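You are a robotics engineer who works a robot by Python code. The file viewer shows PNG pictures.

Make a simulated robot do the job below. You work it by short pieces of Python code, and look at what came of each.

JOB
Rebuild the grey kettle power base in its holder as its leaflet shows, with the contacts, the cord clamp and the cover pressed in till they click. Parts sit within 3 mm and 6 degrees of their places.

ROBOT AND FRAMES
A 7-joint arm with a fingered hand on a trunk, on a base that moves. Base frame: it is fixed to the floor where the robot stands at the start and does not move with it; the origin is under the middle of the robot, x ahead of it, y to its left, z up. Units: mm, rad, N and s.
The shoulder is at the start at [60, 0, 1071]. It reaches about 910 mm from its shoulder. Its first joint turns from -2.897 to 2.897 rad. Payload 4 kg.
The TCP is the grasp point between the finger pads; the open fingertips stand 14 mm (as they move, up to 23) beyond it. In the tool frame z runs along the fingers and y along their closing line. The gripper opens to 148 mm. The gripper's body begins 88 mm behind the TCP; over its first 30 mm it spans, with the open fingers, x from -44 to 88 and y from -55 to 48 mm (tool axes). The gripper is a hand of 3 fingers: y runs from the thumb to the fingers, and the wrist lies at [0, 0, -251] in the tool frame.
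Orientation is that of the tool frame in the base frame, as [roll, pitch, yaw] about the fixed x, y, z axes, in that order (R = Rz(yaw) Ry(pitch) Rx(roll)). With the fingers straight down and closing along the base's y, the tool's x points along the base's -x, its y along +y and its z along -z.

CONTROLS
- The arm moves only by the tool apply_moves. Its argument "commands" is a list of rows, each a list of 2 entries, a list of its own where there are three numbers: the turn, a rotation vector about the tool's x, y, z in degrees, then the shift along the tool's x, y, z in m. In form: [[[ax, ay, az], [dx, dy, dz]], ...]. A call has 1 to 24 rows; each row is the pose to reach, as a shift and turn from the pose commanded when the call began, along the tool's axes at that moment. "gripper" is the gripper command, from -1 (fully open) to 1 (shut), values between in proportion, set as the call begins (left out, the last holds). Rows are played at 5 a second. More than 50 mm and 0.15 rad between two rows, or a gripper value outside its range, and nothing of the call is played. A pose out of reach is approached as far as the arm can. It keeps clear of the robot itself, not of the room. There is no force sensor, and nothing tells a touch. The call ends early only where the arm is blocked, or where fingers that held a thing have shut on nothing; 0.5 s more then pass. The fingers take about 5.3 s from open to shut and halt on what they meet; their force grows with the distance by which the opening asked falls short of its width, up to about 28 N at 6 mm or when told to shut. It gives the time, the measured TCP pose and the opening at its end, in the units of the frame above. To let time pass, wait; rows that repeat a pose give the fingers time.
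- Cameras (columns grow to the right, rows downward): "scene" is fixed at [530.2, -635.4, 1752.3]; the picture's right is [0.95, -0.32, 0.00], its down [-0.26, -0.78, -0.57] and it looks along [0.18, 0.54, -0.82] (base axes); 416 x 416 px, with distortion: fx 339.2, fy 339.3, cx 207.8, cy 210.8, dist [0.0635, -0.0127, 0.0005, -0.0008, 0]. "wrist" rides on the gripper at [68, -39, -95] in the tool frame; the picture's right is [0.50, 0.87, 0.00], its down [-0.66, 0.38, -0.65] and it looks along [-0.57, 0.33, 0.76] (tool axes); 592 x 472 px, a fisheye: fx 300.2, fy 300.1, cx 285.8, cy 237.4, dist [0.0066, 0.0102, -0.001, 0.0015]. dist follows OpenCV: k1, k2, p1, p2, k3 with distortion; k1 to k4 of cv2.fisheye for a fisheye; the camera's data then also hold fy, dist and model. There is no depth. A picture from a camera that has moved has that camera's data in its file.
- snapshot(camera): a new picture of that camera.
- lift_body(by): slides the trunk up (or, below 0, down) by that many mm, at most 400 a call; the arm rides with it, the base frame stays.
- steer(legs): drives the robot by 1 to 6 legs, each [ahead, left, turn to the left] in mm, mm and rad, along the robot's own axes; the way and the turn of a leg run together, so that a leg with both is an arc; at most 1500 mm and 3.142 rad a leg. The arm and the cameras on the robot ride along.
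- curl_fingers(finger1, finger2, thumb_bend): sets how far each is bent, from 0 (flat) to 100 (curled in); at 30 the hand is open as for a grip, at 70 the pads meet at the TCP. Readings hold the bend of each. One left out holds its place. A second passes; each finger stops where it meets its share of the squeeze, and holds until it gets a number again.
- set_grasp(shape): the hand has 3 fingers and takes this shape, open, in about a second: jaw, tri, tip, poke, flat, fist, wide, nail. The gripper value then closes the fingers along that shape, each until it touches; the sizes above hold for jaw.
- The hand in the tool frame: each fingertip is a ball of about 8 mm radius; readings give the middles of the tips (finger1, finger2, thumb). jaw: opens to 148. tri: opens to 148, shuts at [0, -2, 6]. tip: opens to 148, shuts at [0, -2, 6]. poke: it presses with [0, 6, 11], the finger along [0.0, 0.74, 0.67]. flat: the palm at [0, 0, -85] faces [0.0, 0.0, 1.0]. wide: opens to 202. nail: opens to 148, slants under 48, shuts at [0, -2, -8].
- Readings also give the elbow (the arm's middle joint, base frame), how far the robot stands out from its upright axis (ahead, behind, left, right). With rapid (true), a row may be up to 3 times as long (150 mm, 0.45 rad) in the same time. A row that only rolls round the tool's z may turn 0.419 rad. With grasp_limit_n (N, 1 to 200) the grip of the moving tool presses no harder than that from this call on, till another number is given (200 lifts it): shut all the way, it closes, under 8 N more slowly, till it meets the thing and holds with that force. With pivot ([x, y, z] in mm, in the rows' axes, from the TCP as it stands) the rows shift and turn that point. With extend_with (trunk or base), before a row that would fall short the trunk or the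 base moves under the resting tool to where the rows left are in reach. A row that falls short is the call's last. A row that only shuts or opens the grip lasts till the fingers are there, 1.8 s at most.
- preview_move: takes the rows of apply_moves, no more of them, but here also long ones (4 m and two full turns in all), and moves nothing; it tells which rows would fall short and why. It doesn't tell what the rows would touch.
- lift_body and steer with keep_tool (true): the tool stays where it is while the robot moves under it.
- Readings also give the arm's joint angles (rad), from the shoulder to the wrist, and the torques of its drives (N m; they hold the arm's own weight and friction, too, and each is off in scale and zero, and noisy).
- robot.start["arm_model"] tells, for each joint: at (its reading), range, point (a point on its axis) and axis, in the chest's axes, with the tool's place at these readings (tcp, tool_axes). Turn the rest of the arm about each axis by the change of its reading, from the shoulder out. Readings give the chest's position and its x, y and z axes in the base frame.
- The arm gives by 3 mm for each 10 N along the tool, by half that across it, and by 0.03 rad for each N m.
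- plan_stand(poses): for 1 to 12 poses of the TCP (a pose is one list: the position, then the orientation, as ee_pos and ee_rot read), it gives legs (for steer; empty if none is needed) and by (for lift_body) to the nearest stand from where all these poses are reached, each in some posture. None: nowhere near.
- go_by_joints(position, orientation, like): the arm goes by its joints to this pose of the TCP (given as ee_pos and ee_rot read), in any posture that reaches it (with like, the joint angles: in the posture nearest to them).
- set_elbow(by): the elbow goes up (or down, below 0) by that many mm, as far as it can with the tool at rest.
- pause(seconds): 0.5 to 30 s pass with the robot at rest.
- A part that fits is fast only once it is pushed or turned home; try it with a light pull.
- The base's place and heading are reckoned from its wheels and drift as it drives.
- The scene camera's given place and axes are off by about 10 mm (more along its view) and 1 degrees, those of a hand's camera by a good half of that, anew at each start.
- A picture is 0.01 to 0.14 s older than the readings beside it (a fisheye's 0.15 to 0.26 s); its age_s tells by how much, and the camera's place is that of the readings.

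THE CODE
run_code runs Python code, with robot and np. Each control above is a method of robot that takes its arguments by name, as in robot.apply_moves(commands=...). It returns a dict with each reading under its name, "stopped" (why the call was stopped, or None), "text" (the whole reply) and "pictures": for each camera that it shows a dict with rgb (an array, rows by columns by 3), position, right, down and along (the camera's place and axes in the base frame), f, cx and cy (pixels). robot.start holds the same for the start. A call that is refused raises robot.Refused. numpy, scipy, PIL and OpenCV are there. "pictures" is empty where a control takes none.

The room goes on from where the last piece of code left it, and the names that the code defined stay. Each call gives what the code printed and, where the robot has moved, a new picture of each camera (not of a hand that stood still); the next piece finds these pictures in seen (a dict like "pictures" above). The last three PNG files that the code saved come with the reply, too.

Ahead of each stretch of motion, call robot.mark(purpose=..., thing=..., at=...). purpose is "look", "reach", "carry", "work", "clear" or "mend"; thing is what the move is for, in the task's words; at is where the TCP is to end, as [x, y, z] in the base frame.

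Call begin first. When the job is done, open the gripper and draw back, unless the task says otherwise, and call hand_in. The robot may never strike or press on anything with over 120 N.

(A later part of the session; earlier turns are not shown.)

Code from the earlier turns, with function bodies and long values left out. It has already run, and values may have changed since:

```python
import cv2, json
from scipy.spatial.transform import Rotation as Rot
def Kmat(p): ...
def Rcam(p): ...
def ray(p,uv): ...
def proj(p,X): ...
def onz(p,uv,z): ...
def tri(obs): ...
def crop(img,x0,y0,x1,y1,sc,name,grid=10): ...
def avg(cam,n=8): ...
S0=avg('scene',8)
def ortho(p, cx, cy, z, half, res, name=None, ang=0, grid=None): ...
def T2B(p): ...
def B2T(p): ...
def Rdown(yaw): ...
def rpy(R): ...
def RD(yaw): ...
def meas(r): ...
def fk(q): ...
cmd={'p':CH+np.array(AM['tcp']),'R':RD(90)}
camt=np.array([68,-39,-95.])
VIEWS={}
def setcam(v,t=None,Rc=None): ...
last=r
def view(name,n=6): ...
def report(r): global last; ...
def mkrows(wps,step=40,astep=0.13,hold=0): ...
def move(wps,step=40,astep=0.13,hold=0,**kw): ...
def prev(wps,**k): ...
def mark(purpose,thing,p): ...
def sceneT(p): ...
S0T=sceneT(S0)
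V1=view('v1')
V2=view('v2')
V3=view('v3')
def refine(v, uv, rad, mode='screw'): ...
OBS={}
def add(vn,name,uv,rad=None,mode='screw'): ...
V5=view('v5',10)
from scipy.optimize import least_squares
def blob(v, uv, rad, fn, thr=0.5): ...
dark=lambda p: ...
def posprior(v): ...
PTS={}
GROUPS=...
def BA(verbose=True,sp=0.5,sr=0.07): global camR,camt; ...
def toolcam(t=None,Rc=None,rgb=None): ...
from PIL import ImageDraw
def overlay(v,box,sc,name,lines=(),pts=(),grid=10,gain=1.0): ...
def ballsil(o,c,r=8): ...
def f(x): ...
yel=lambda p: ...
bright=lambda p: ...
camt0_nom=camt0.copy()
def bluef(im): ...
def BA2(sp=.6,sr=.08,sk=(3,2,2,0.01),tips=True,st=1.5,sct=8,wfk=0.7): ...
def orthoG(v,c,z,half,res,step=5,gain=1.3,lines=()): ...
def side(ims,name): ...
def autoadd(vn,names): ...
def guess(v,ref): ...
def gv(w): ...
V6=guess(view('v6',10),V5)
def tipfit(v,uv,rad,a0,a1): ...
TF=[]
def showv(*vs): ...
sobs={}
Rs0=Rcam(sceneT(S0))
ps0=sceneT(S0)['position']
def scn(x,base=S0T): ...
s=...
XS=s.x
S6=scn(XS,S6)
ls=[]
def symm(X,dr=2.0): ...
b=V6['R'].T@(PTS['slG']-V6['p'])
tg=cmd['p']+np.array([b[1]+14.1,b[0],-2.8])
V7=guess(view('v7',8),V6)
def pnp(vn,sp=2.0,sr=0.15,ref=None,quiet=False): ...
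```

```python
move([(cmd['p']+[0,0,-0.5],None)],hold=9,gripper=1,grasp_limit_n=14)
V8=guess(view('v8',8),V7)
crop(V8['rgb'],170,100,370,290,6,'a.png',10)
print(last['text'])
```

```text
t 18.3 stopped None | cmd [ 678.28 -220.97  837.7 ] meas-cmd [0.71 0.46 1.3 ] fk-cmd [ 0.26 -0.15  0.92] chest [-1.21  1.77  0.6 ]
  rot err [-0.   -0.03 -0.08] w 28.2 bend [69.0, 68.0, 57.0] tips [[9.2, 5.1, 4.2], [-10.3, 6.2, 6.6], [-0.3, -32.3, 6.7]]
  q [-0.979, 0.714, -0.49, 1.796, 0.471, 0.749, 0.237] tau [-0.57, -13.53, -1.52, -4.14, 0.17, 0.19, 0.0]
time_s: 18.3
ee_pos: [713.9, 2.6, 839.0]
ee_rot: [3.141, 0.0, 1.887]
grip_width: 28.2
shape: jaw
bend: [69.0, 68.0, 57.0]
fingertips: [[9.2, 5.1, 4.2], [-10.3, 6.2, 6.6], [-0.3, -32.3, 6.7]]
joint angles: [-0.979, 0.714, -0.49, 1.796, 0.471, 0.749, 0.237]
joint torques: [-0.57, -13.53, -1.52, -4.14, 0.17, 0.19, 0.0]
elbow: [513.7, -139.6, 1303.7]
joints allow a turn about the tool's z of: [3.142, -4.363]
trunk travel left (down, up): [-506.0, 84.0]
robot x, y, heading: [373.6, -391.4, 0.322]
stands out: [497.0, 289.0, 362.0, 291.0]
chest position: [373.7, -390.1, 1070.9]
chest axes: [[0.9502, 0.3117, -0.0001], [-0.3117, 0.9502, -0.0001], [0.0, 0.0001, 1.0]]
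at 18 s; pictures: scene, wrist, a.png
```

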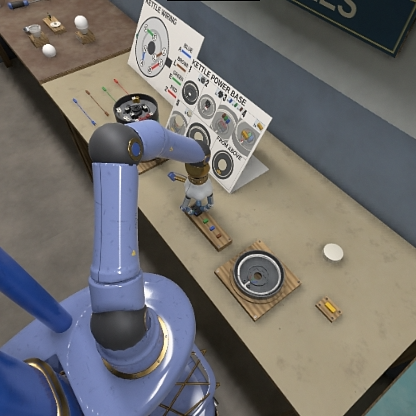

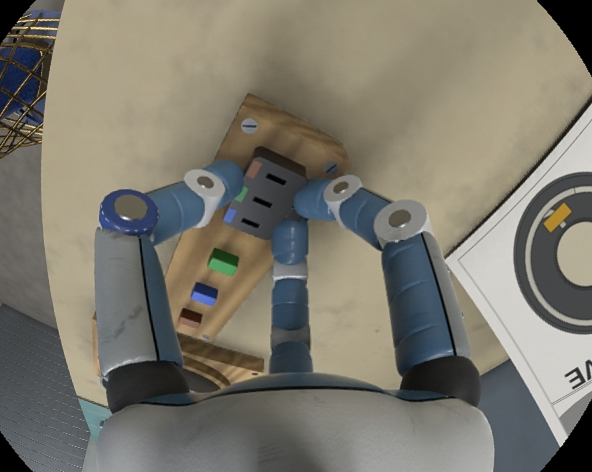

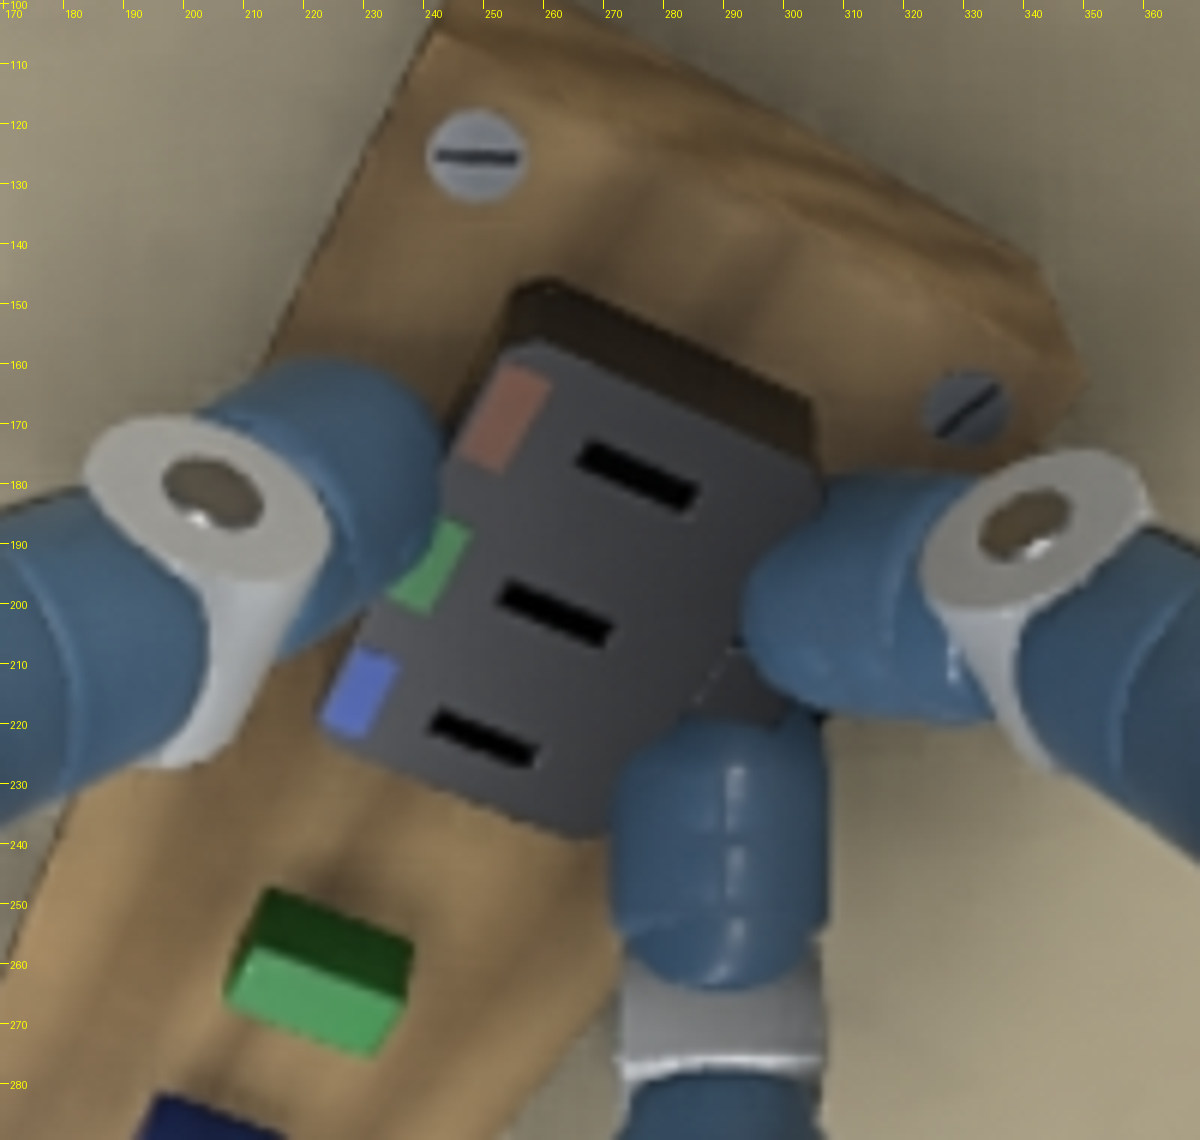

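```python
autoadd('v8',['rNL','sp2']); OBS[('v8','rFL')]=np.array([330.6,167.7]); 
def mblob(v,P,fn,mm):
    uv=proj(v,P); D=np.linalg.norm(P-v['position']); return blob(v,uv,mm/D*300,fn)
pnp('v8')
for n_ in ['slBr','slG','slBl']:
    u=mblob(V8,PTS[n_],dark,4.5); print(n_,u,onz(V8,u,PTS[n_][2])-PTS[n_])
print('block in tool',V8['R'].T@(PTS['slG']-V8['p']))
for i,uv,rad,a0,a1 in [(0,(313,198),20,100,260),(1,(289,237),18,180,360),(2,(223,179),20,-130,45)]:
    c,a,sd=tipfit(V8,uv,rad,a0,a1); d=ray(toolcam(),c); an=[np.pi/6,5*np.pi/6,-np.pi/2][i]; nrm=np.array([-np.sin(an),np.cos(an),0])
    print(c,round(sd,2),'at z=6',onz(toolcam(),c,6.1),'on plane',camt+d*(-(camt@nrm)/(d@nrm)),'r',np.linalg.norm(onz(toolcam(),c,6.1)-camt)*np.sin(a))
```

```text
rNL [248.91 125.54] [0.62 3.22]
  sp2 [376.7  330.43] [0.17 1.52]
res {'rNL': np.float64(0.15), 'sp2': np.float64(0.05), 'rFL': np.float64(0.19)}
v8 [ 679.43 -219.35  838.52] p-cmd [1.15 1.61 0.82] p-fk [ 0.75  1.58 -0.21] rot-cmd [-0.09  0.05  0.05]
slBr [276.04 178.97] [-1.04  0.67  0.  ]
slG [262.24 201.91] [-0.67  0.62  0.  ]
slBl [250.11 222.76] [-0.28  0.58  0.  ]
block in tool [ -0.97 -13.34   2.63]
[311.11 200.99] 1.46 at z=6 [9.2  6.54 6.1 ] on plane [10.09  5.83  4.44] r 8.249968855043328
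[289.73 238.25] 1.23 at z=6 [-15.82   9.56   6.1 ] on plane [ -2.3    1.33 -11.85] r 9.557993600687798
[222.49 180.21] 0.63 at z=6 [ -0.65 -34.33   6.1 ] on plane [  0.   -34.41   5.06] r 9.654699013407093
at 18 s; pictures: none, as the robot has not moved
```

```python
mark('carry','connector block',[691,-519,838])
p=cmd['p'].copy()
move([(p+[0,0,18],None,6),(p+[0,-10,52],None,17)])
V9=guess(view('v9',8),V8)
crop(V9['rgb'],170,100,370,290,6,'a.png',10)
```

```text
t 20.0 stopped None | cmd [ 678.28 -230.97  889.7 ] meas-cmd [-0.13  0.53  0.6 ] fk-cmd [ 0.63 -0.8   0.4 ] chest [-1.15  1.96  0.6 ]
  rot err [ 0.17 -0.21 -0.08] w 28.3 bend [69.0, 68.0, 57.0] tips [[9.2, 5.1, 4.2], [-9.7, 5.1, 5.0], [-0.5, -32.0, 4.7]]
  q [-1.0, 0.604, -0.539, 1.801, 0.403, 0.845, 0.269] tau [0.09, -12.55, -2.1, -4.72, -0.06, 0.12, 0.08]
at 20 s; pictures: scene, wrist, a.png
```

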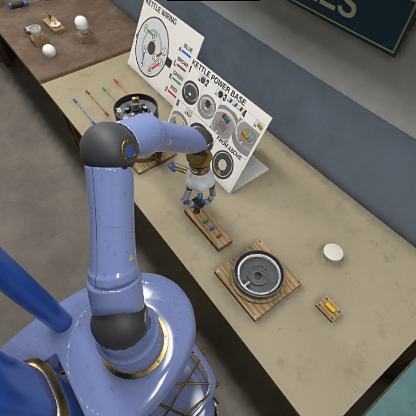

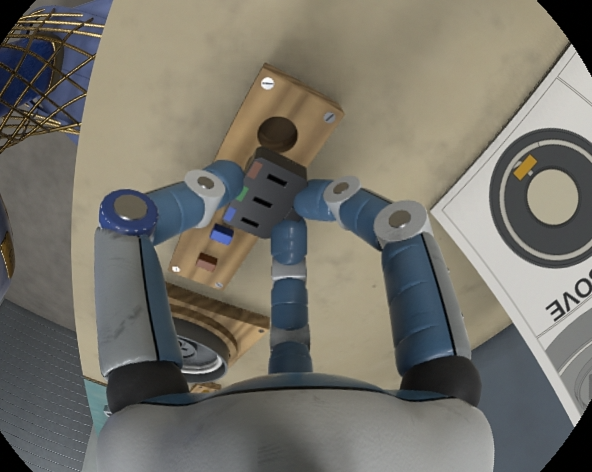

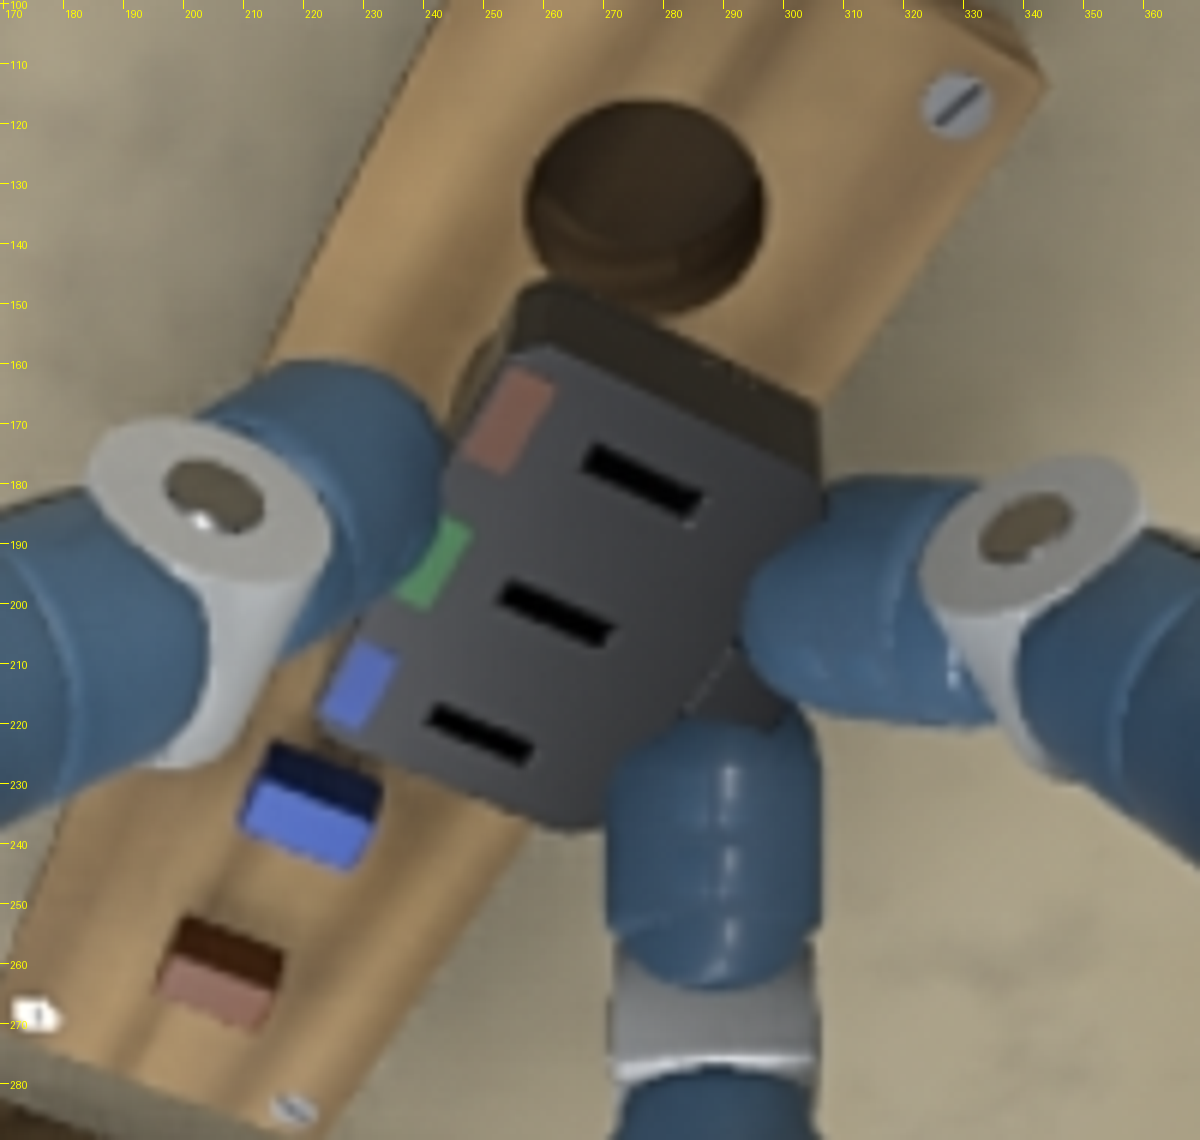

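```python
autoadd('v9',['rNL','rFL','rFR','sp2','hFL'])
OBS[('v9','lfY')]=mblob(V9,PTS['lfY'],yel,14); OBS[('v9','lfC')]=blob(V9,proj(V9,PTS['lfC']),34,bright)
pnp('v9')
print(PTS['pR'],PTS['pL'],np.mean([PTS[n] for n in GROUPS[0]],0))
BC=(PTS['pR']+PTS['pL'])/2+[44,0,-3.7]; print('pocket top centre',BC)
tg=BC+[14-1.2,-1.0,12.3+2.6+24]
move([([tg[0],tg[1]+30,889],None,40),(tg,None,14)])
V10=guess(view('v10',10),V9)
overlay(V10,(120,60,440,330),4,'a.png',[],[PTS[n] for n in PTS]+[BC],20,1.3)
```

```text
rNL [267.18  83.02] [1.04 1.64]
  rFL [329.05 117.08] [0.64 1.36]
  rFR [218.63 284.81] [0.4  1.04]
  sp2 [373.74 285.75] [-0.22  0.63]
  hFL [260.84 330.54] [0.1  0.62]
res {'rNL': np.float64(0.09), 'rFL': np.float64(0.09), 'rFR': np.float64(0.14), 'sp2': np.float64(0.07), 'hFL': np.float64(0.11), 'lfY': np.float64(0.06), 'lfC': np.float64(0.02)}
v9 [ 678.38 -229.38  890.25] p-cmd [0.1  1.58 0.55] p-fk [-0.3   1.98  0.09] rot-cmd [ 0.3  -0.19  0.05]
[ 631.92 -528.86  828.76] [ 631.8  -509.79  828.76] [ 675.87 -519.4   817.63]
pocket top centre [ 675.86 -519.32  825.06]
t 22.5 stopped None | cmd [ 688.66 -520.32  863.96] meas-cmd [ 0.14 -0.15 -0.66] fk-cmd [ 1.11 -0.73 -0.02] chest [-1.21  1.77  0.6 ]
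  rot err [ 0.17 -0.03 -0.2 ] w 28.3 bend [69.0, 68.0, 57.0] tips [[9.2, 5.1, 4.2], [-9.7, 5.1, 5.0], [-0.5, -32.0, 4.7]]
  q [-0.405, 0.522, -0.583, 2.073, 0.461, 0.674, -0.483] tau [-0.44, -11.3, -1.9, -3.67, -0.09, -0.01, 0.01]
at 23 s; pictures: scene, wrist, a.png
```

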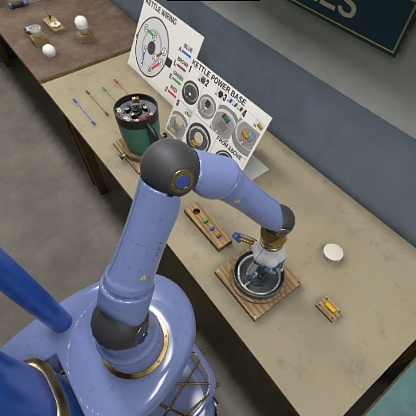

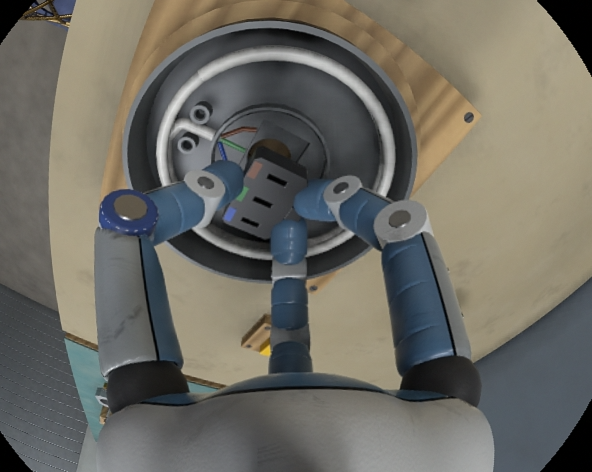

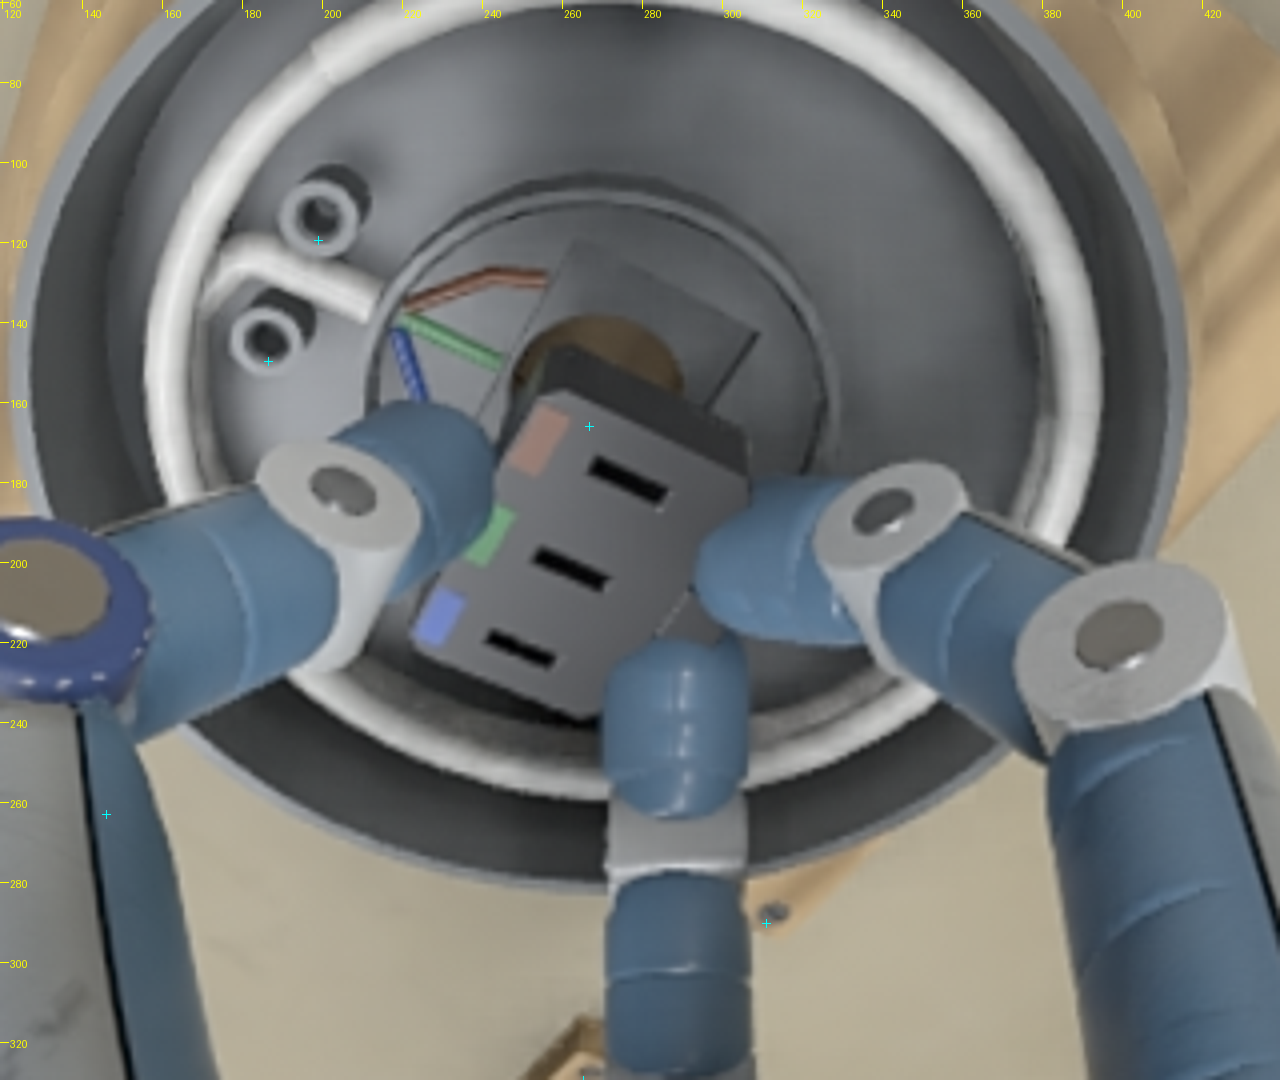

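```python
OBS[('v10','pL')]=np.array([199.3,113.9]); OBS[('v10','pR')]=np.array([186.2,144.5])
add('v10','hFL',(468.5,117.5),5); add('v10','hFR',(312.8,287.7),3)
OBS.pop(('v8','rNL'));OBS.pop(('v8','rFL'));OBS.pop(('v8','sp2'))
BA(False,sp=1.5,sr=0.2); showv()
for n_ in ['pL','pR','hFL','hFR']: print(n_,PTS[n_],proj(V10,PTS[n_])-OBS[('v10',n_)])
def seg(a,b,ds=1.0,m=0.6):
    a=np.array(a,float); b=np.array(b,float); L=np.linalg.norm(b-a); t=(b-a)/L; s=np.linspace(m,L-m,max(1,int((L-2*m)/ds)+1)) if L>2*m+ds*.5 else np.array([L/2])
    return np.c_[a+np.outer(s,t),np.tile(t,(len(s),1))]
def arc(c,r,a0=0,a1=360,n=40):
    t=np.radians(np.linspace(a0,a1,n,endpoint=(a1-a0<360))); return np.c_[c[0]+r*np.cos(t),c[1]+r*np.sin(t),np.full(n,c[2]),-np.sin(t),np.cos(t),np.zeros(n)]
def segn(a,b,n,m=0.08):
    a=np.array(a,float); b=np.array(b,float); s=np.linspace(m,1-m,n) if n>1 else np.array([.5]); t=(b-a)/np.linalg.norm(b-a); return np.c_[a+np.outer(s,b-a),np.tile(t,(n,1))]
def xf(E,p,R): return np.c_[E[:,:3]@R.T+p,E[:,3:]@R.T]
def findedges(v,E,w,gmin=3.0):
    uv=proj(v,E[:,:3]); t=proj(v,E[:,:3]+0.05*E[:,3:])-uv; t/=np.linalg.norm(t,axis=1)[:,None]; n=np.c_[-t[:,1],t[:,0]]
    s=np.arange(-w-1.5,w+1.51,0.1); im=v['rgb'].astype(np.float32); pr=0
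    for o in (-.7,0,.7):
        X=(uv[:,0:1]+n[:,0:1]*s+o*t[:,0:1]).astype(np.float32); Y=(uv[:,1:2]+n[:,1:2]*s+o*t[:,1:2]).astype(np.float32)
        pr=pr+cv2.remap(im,X,Y,cv2.INTER_CUBIC)/3
    from scipy.ndimage import gaussian_filter1d
    G=gaussian_filter1d(pr,6,axis=1,order=1)*10; y=G@np.array([.3,.59,.11]); g=np.sqrt(y**2+0.15*((G-y[...,None])**2).sum(2))[:,15:-15]; s=s[15:-15]
    i=g.argmax(1); ok=(i>0)&(i<len(s)-1)&(g.max(1)>gmin)
    return uv+n*s[i][:,None],n,ok
def edgefit(fn,x0,sig,ws=(3,2,1.2,1.0),extra=None,gmin=3.0,quiet=False):
    # fn(x) -> list of (view, E)
    x=np.array(x0,float); x0=x.copy(); sig=np.array(sig,float)
    for w in ws:
        M=[findedges(v,E,w,gmin) for v,E in fn(x)]
        def res(x):
            r=[(((proj(v,E[:,:3])-q)*n).sum(1))[ok]/0.4 for (v,E),(q,n,ok) in zip(fn(x),M)]
            return np.concatenate(r+[(x-x0)/sig]+([extra(x)] if extra else []))
        s=least_squares(res,x,loss='cauchy',f_scale=1.5,x_scale=np.minimum(sig,1),diff_step=None); x=s.x
    N=sum(m[2].sum() for m in M); sd=np.sqrt(np.diag(np.linalg.pinv(s.jac.T@s.jac)))
    if not quiet: print('edges',N,'/',sum(len(m[2]) for m in M),'med res px',round(float(np.median(np.abs(s.fun[:N]))*.4),3),'\n  x',x,'\n  sd',sd)
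    return x
def showE(v,E,box,sc,name,gain=1.3):
    x0,y0,x1,y1=box; im=crop(255*(v['rgb']/255.)**(1/gain),x0,y0,x1,y1,sc,name,10); d=ImageDraw.Draw(im)
    for q in (proj(v,E[:,:3])-[x0,y0]+.5)*sc: d.ellipse([q[0]-1.2,q[1]-1.2,q[0]+1.2,q[1]+1.2],fill=(255,0,0))
    im.save(name); return im
def RV(d): return Rot.from_rotvec(np.radians(d)).as_matrix()
# base model: params centre(3), yaw, ring ri, ro, z, post ro, ri, z, post a, post l, rim ri, ro, z, pocket a, l
def baseE(m,vis):
    ri,ro,zr,po,pi_,zp,pa,pl,Ri,Ro,zR,ka,kl=m; E=[]
    for a0,a1 in vis.get('ring',[]): n=int((a1-a0)/5); E+=[arc([0,0,zr],ri,a0,a1,n),arc([0,0,zr],ro,a0,a1,n)]
    for a0,a1 in vis.get('ringo',[]): n=int((a1-a0)/5); E+=[arc([0,0,zr],ro,a0,a1,n)]
    for a0,a1 in vis.get('ringi',[]): n=int((a1-a0)/5); E+=[arc([0,0,zr],ri,a0,a1,n)]
    for s in vis.get('posts',[]): E+=[arc([pa,s*pl,zp],po,n=16),arc([pa,s*pl,zp],pi_,n=10)]
    for a0,a1 in vis.get('rim',[]): n=int((a1-a0)/4); E+=[arc([0,0,zR],Ri,a0,a1,n),arc([0,0,zR],Ro,a0,a1,n)]
    return np.vstack(E)
BC=(PTS['pR']+PTS['pL'])/2+[44,0,-3.7]; print(BC)
print(tri([(V2,(284,107.5)),(V1,(341,178))]))
m0=[30.7,32.5,3,5,2.6,3.7,-44,9.55,70,72.5,19,13.4,20.4]
for v in (V2,V10):
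    print([ (onz(v,uv,BC[2]+z)-BC)[:2].round(1) for z in (15,20) for uv in ([(284,105.5),(284,269.5),(187,188),(380.5,188)] if v is V2 else [(121,155),(416.5,160),(270,283),(270,18)])])
```

```text
cam [ 0.66 -0.7  -1.07 -0.52 -0.21  0.17] sd [0.35 0.37 0.44 0.11 0.1  0.13] cost 27.80538346629505
v1 [ 546.45 -690.65 1099.  ] p-cmd [-0.43 -0.09  0.5 ] p-fk [-0.05 -0.07  0.59] rot-cmd [ 0.22 -0.06 -0.06]
v2 [ 634.98 -539.23  925.46] p-cmd [-0.02  0.77  0.46] p-fk [ 0.37  1.11 -0.27] rot-cmd [ 0.   -0.   -0.11]
v3 [ 649.96 -307.03  949.44] p-cmd [-0.04 -2.03 -0.56] p-fk [ 0.21 -0.58 -0.7 ] rot-cmd [-0.23  0.04 -0.08]
v4 [ 761.84  -91.87 1070.32] p-cmd [-3.18 -3.26  0.22] p-fk [-4.74 -3.28 -0.48] rot-cmd [-0.59  0.73 -0.29]
v5 [ 680.52 -212.41  874.29] p-cmd [0.52 0.59 2.29] p-fk [0.53 1.21 0.07] rot-cmd [ 0.15 -0.09 -0.2 ]
v6 [ 682.26 -223.56  842.41] p-cmd [1.56 0.14 1.41] p-fk [0.74 0.52 0.62] rot-cmd [-0.09  0.02  0.  ]
v7 [ 679.73 -220.65  839.94] p-cmd [1.45 0.32 1.74] p-fk [1.22 0.28 0.96] rot-cmd [ 0.03 -0.08  0.04]
v8 [ 679.43 -219.35  838.52] p-cmd [1.15 1.61 0.82] p-fk [ 0.75  1.58 -0.21] rot-cmd [-0.09  0.05  0.05]
v9 [ 678.04 -229.88  890.25] p-cmd [-0.24  1.09  0.55] p-fk [-0.64  1.49  0.09] rot-cmd [ 0.29 -0.2   0.03]
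v10 [ 689.74 -522.51  862.89] p-cmd [ 1.08 -2.19 -1.07] p-fk [ 0.26 -1.63 -0.86] rot-cmd [ 0.06 -0.02 -0.09]
pL [ 631.35 -509.79  829.38] [-0.07 -0.07]
pR [ 631.34 -528.79  829.4 ] [0.11 0.07]
hFL [ 761.09 -434.05  818.01] [-0.06 -0.01]
hFR [ 760.74 -605.1   818.  ] [0.01 0.04]
[ 675.34 -519.29  825.69]
(array([ 617.81, -554.36,  834.31]), [3.0443095050228735, 3.044309505022956])
[array([-63.3, -35.7]), array([71.9, 40.9]), array([ 28.9, -70.7]), array([-45.6,  61.3]), array([-64.6, -36.4]), array([67.2, 38.2]), array([ 25.3, -70.5]), array([-47.3,  58.1])]
[array([-74.5, -24.3]), array([61.3, 47.3]), array([ 40.1, -72.9]), array([-34.5,  66.7]), array([-72.7, -20.8]), array([57.9, 48.1]), array([ 37.5, -67.5]), array([-34.3,  66.7])]
at 23 s; pictures: none, as the robot has not moved
```

```python
m0=np.array([30.7,32.5,3,5,2.6,3.7,-44,9.55,72.7,75,21.5,13.4,20.4])
def vmod(v,d):
    w=dict(v); w['p']=v['p']+d[:3]; w['R']=RV(d[3:6])@v['R']; return setcam(w)
visA={'ring':[(0,165),(195,355)],'posts':[1,-1],'rim':[(0,359)]}
vis3={'ring':[(0,165),(195,355)],'posts':[1,-1],'rim':[(-30,25),(55,145)]}
vis10={'ring':[(20,165),(190,205)],'posts':[1,-1],'rim':[(5,210),(255,295)]}
vv=[(V2,visA),(V3,vis3),(V10,vis10)]
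def fn(x):
    R=RV(x[3:6]); return [(vmod(v,x[19+6*i:25+6*i]),xf(baseE(x[6:19],vis),x[:3],R)) for i,(v,vis) in enumerate(vv)]
x=edgefit(fn,np.r_[BC,0,0,0,m0,np.zeros(18)],np.r_[2,2,.01,1,.1,.1,np.full(13,1.5),np.tile([.2,.2,.2,.04,.04,.04],3)],ws=(1.6,1.2,1,1))
BC=x[:3].copy(); BR=RV(x[3:6]); BM=x[6:19].copy(); F=fn(x)
showE(*F[2],(110,10,430,290),4,'a.png'); showE(*F[0],(180,100,390,275),6,'b.png')
V10.update(F[2][0])
side([orthoG(v,BC,BC[2],36,.1,gain=1.3) for v in (F[0][0],F[2][0])],'c.png')
```

```text
edges 756 / 850 med res px 0.143 
  x [ 675.62 -519.42  825.69   -0.01   -0.05   -0.11   31.05   31.22    2.07    5.05    2.94    4.3   -44.25    9.54   71.4    74.3    22.43   13.4    20.4
    0.39   -0.07   -0.29    0.      0.      0.     -0.04    0.05    0.1    -0.01    0.02    0.     -0.12    0.02    0.05   -0.     -0.02   -0.01] 
  sd [0.2  0.15 0.01 0.06 0.06 0.07 0.06 0.06 0.29 0.03 0.05 0.29 0.07 0.04 0.1  0.1  0.26 1.5  1.5  0.22 0.19 0.23 0.04 0.04 0.04 0.17 0.18 0.19 0.04 0.04 0.04
 0.19 0.13 0.18 0.04 0.04 0.04]
at 23 s; pictures: a.png, b.png, c.png
```

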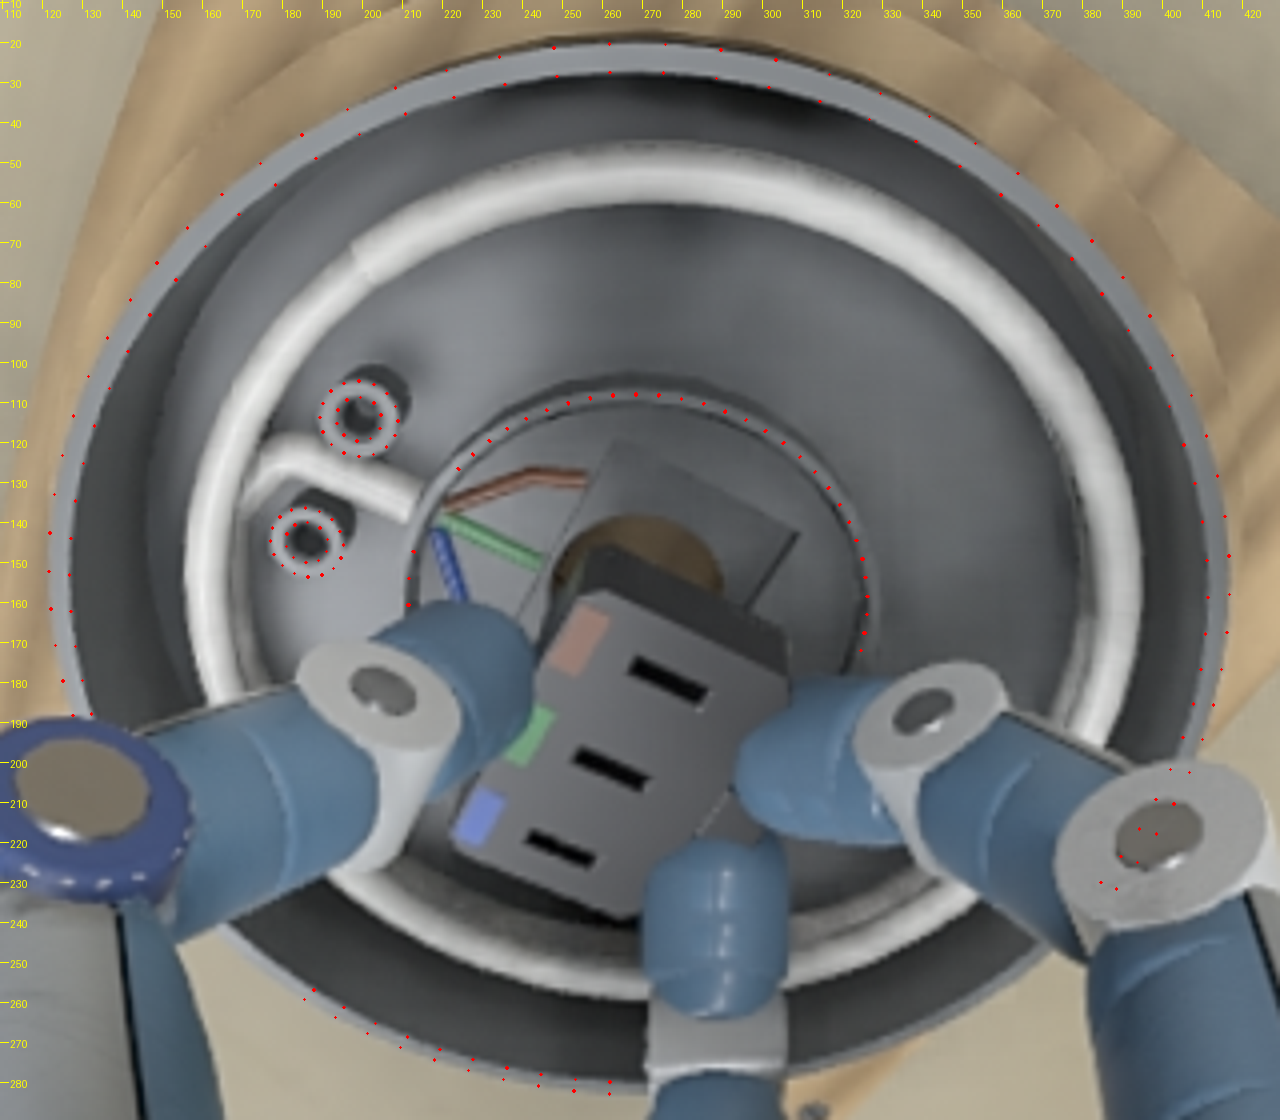

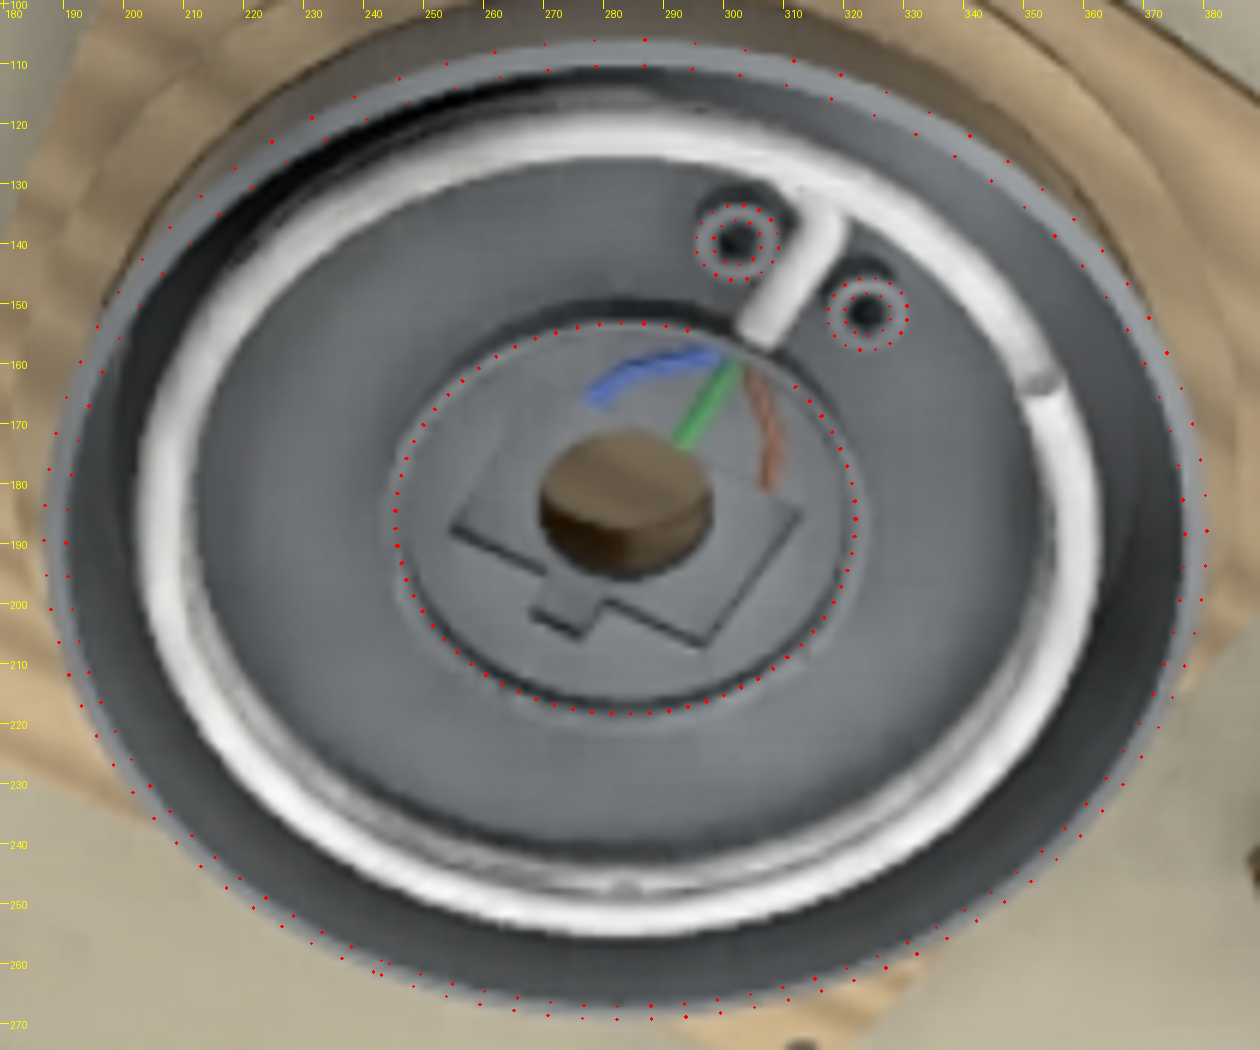

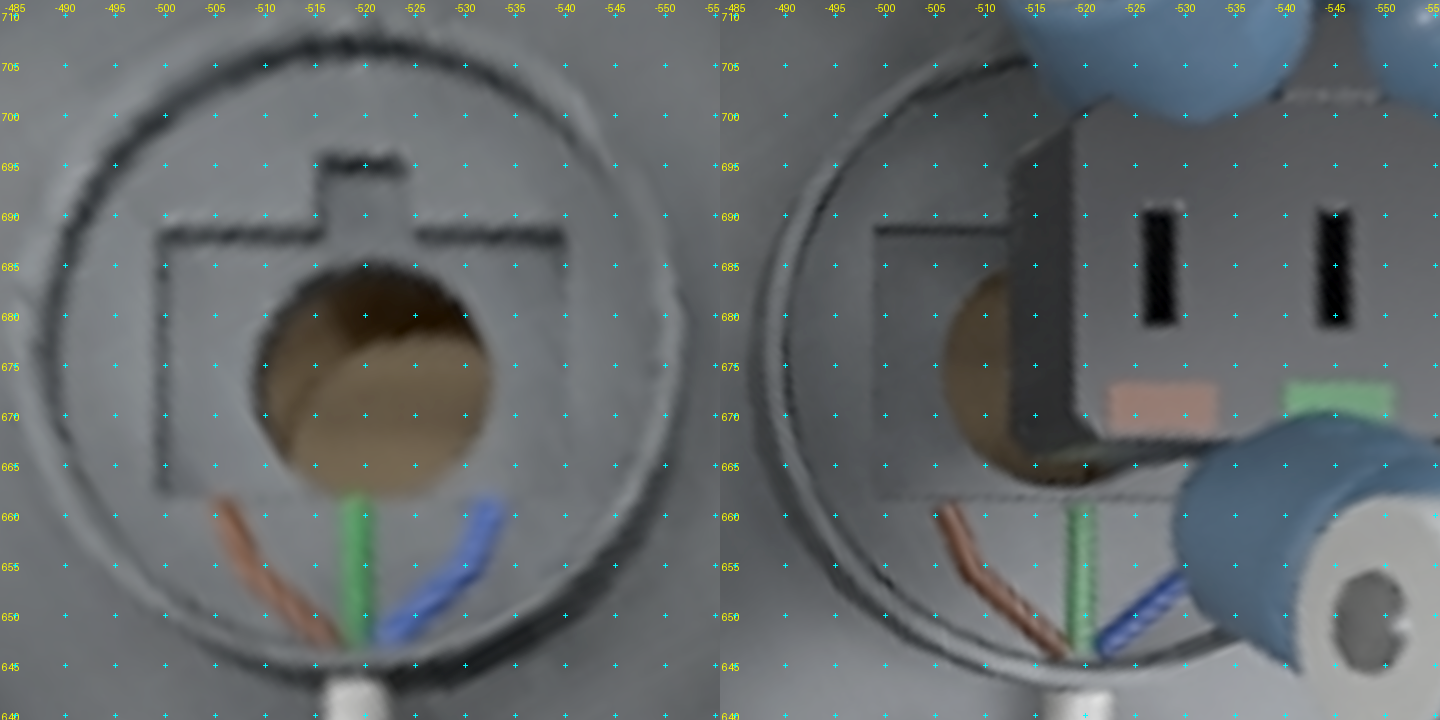

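```python
def rect(a0,a1,l0,l1,z,na=6,nl=3,m=0.15):
    return np.vstack([segn([a0,l0,z],[a1,l0,z],na,m),segn([a0,l1,z],[a1,l1,z],na,m),segn([a0,l0,z],[a0,l1,z],nl,.3),segn([a1,l0,z],[a1,l1,z],nl,.3)])
def blockE(m,vis):
    ha,hl,H,sa,sl,pt,m0_,m1_,ml=m; E=[]
    for k in vis.get('slots',(-1,0,1)): E.append(rect(-sa,sa,k*pt-sl,k*pt+sl,0,8,2))
    for k in vis.get('marks',(-1,0,1)): E.append(rect(m0_,m1_,k*pt-ml,k*pt+ml,0.1,2,4,.3))
    if 'L' in vis['e']: E+=[segn([-ha+2,hl,0],[ha-2,hl,0],14),segn([-ha+2,hl,-H],[ha-2,hl,-H],14)]
    if 'l' in vis['e']: E+=[segn([-ha+2,hl,0],[ha-2,hl,0],14)]
    if 'r' in vis['e']: E+=[segn([-ha+2,-hl,0],[ha-2,-hl,0],14)]
    if 'R' in vis['e']: E+=[segn([-ha+2,-hl,-H],[ha-2,-hl,-H],14)]
    if 'b' in vis['e']: E+=[segn([ha,-hl+2,0],[ha,-10,0],6),segn([ha,10,0],[ha,hl-2,0],6)]
    if 'F' in vis['e']: E+=[segn([-ha,-hl+2,-H],[-ha,hl-2,-H],14)]
    return np.vstack(E)
k0=[13,20,12.3,4.35,1.2,13.6,-12.6,-8.6,4.2]
vv=[(V3,{'e':'lrRbF'}),(V5,{'e':'Lrb'}),(V6,{'e':'Lrb'}),(V7,{'e':'Lrb'})]
def fn(x): return [(v,xf(blockE(x[6:],vis),x[:3],RV(x[3:6]))) for v,vis in vv]
x=edgefit(fn,np.r_[PTS['slG'],0,0,0,k0],np.r_[1,1,1,.3,.3,1,np.full(9,.5)],ws=(1.5,1,1)); KM=x[6:].copy()
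def fitblock(v,p0,R0,vis,sig=(2,2,.5,2,2,3),ws=(2.2,1.5,1,1)):
    fn=lambda x:[(v,xf(blockE(KM,vis),p0+x[:3],RV(x[3:6])@R0))]
    x=edgefit(fn,np.zeros(6),sig,ws); return p0+x[:3],RV(x[3:6])@R0,fn(x)[0][1]
visH={'e':'Lr','marks':(-1,1)}
pb,Rb,E=fitblock(V10,V10['p']+V10['R']@[-0.35,-14.0,2.6],RV([0,0,0]),visH)
print('block',pb,'minus pocket',pb-BC,'rot',np.degrees(Rot.from_matrix(Rb).as_rotvec()),'in tool',V10['R'].T@(pb-V10['p']))
showE(V10,E,(210,135,320,245),10,'a.png')
pb9,Rb9,E=fitblock(V9,V9['p']+V9['R']@[-0.35,-14.0,2.6],RV([0,0,0]),visH); print(np.degrees(Rot.from_matrix(Rb9).as_rotvec()),V9['R'].T@(pb9-V9['p']))
```

```text
edges 612 / 614 med res px 0.1 
  x [ 665.68 -220.68  836.35    0.13    0.84   -0.04   13.15   20.16   10.88    4.39    1.26   13.61  -12.61   -8.74    4.12] 
  sd [0.03 0.02 0.04 0.14 0.27 0.08 0.05 0.03 0.12 0.04 0.02 0.03 0.05 0.05 0.04]
edges 123 / 126 med res px 0.1 
  x [-0.27  0.56  0.86  2.22  0.37  0.49] 
  sd [0.07 0.16 0.27 0.24 0.51 0.19]
block [ 675.35 -522.25  861.19] minus pocket [-0.27 -2.84 35.5 ] rot [2.22 0.37 0.49] in tool [  0.21 -14.27   1.74]
edges 125 / 126 med res px 0.1 
  x [-0.11  0.24  0.38  2.11  0.23  0.49] 
  sd [0.07 0.15 0.26 0.24 0.51 0.16]
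[2.11 0.23 0.49] [ -0.11 -14.11   2.22]
at 23 s; pictures: a.png
```

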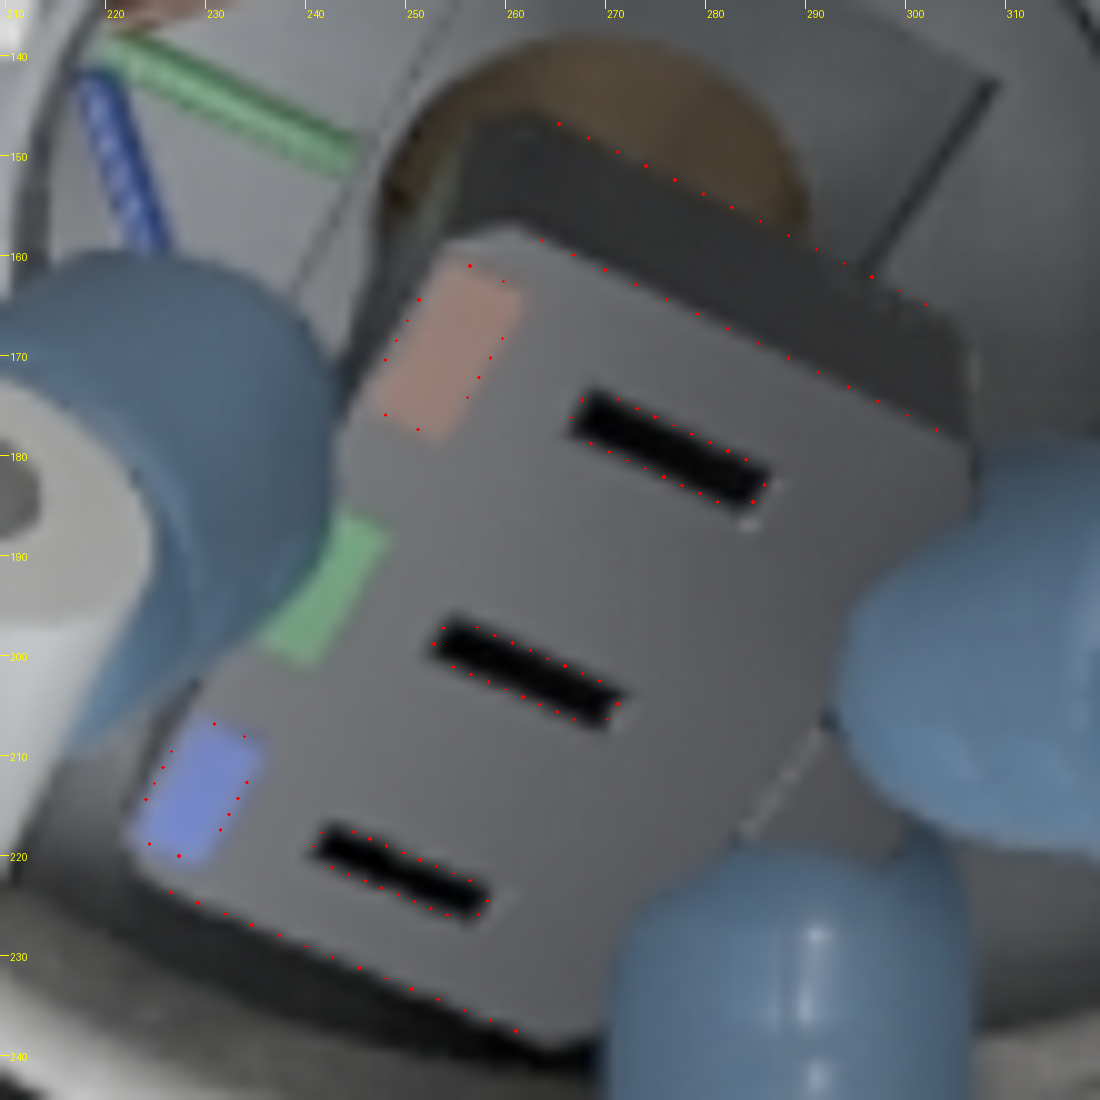

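```python
def servo(v,pc,Rc,pd,Rd):
    D=Rd@Rc.T; pn=pd+D@(v['p']-pc); return v['cmd'][0]+(pn-v['p']),D@v['cmd'][1]
def rv(R): return np.degrees(Rot.from_matrix(R).as_rotvec())
visB={'posts':[1,-1],'rim':[(12,195),(258,290)]}
def locbase(v,vis=visB,ws=(2.6,2,1.2,1),pts=('hFL',),sr=0.12):
    # coarse by posts, then edges
    ob=[]
    for n in pts:
        uv=proj(v,PTS[n]); rad=3.5/np.linalg.norm(PTS[n]-v['position'])*300; ob.append((PTS[n],refine(v,refine(v,uv,rad*1.3),rad)))
    E=xf(baseE(BM,vis),BC,BR); w0=dict(v)
    im=cv2.GaussianBlur(v['rgb'].mean(2).astype(np.float32),(0,0),1.0); gm=np.hypot(cv2.Sobel(im,cv2.CV_32F,1,0),cv2.Sobel(im,cv2.CV_32F,0,1)); gm=np.sqrt(gm)
    best=(-1,None)
    for dx in np.arange(-2.5,2.6,.5):
        for dy in np.arange(-2.5,2.6,.5):
            for dz in (-1.6,-.8,0,.8,1.6):
                uv=proj(w0,E[:,:3]-[dx,dy,dz]).astype(np.float32); sc=cv2.remap(gm,uv[None,:,0],uv[None,:,1],cv2.INTER_LINEAR).sum()
                if sc>best[0]: best=(sc,[dx,dy,dz])
    x=edgefit(lambda x:[(vmod(w0,x),E)],np.r_[best[1],0,0,0],[2,2,2,sr,sr,sr],ws=(1.6,1.2,1),extra=(lambda x:np.concatenate([(proj(vmod(w0,x),P)-u)/.4 for P,u in ob])) if ob else None)
    v.update(vmod(w0,x)); print('hand',v['p'],'p-cmd',v['p']-v['cmd'][0],'p-fk',v['p']-posprior(v)[0],'rot-cmd',rv(v['R']@v['cmd'][1].T)); return E
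PC=np.array([675.5,-519.4,BC[2]])
p,R=servo(V10,pb,RV([2.1,0,0.5]),PC+[0,0,27],BR); print(p,rv(R@RD(0).T))
move([(p,R,4)])
V11=guess(view('v11',10),V10); E0=locbase(V11)
def carry_over(v0,v1,p,R): D=v1['R']@v0['R'].T; return v1['p']+D@(p-v0['p']),D@R
pb,Rb,E=fitblock(V11,*carry_over(V10,V11,pb,Rb),visH)
print('minus pocket',pb-PC,'rot',rv(Rb),'in tool',V11['R'].T@(pb-V11['p']))
showE(V11,np.vstack([E0,E]),(110,10,430,300),4,'a.png');
```

```text
[ 688.81 -517.55  855.48] [-2.11 -0.05 -0.61]
t 23.4 stopped None | cmd [ 688.81 -517.55  855.48] meas-cmd [-1.57  0.02  1.52] fk-cmd [0.81 0.15 1.66] chest [-1.08  1.83  0.6 ]
  rot err [0.16 0.09 0.12] w 28.2 bend [69.0, 68.0, 57.0] tips [[9.2, 5.1, 4.2], [-9.7, 5.1, 5.0], [-0.5, -32.0, 4.7]]
  q [-0.447, 0.541, -0.595, 2.08, 0.442, 0.644, -0.436] tau [-0.25, -11.22, -2.27, -3.92, -0.02, 0.03, 0.0]
edges 149 / 158 med res px 0.099 
  x [-0.61 -1.05  0.9   0.23 -0.25 -0.17] 
  sd [0.06 0.04 0.07 0.07 0.12 0.08]
hand [ 688.44 -520.11  857.19] p-cmd [-0.36 -2.55  1.71] p-fk [-0.46 -2.66  0.1 ] rot-cmd [ 0.28 -0.21  0.12]
edges 124 / 126 med res px 0.102 
  x [-0.05  0.42  0.22 -0.48 -0.08  0.63] 
  sd [0.07 0.16 0.25 0.23 0.55 0.18]
minus pocket [-1.37 -0.01 29.91] rot [-0.14  0.07  0.72] in tool [  0.62 -14.32   1.5 ]
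at 23 s; pictures: scene, wrist, a.png
```

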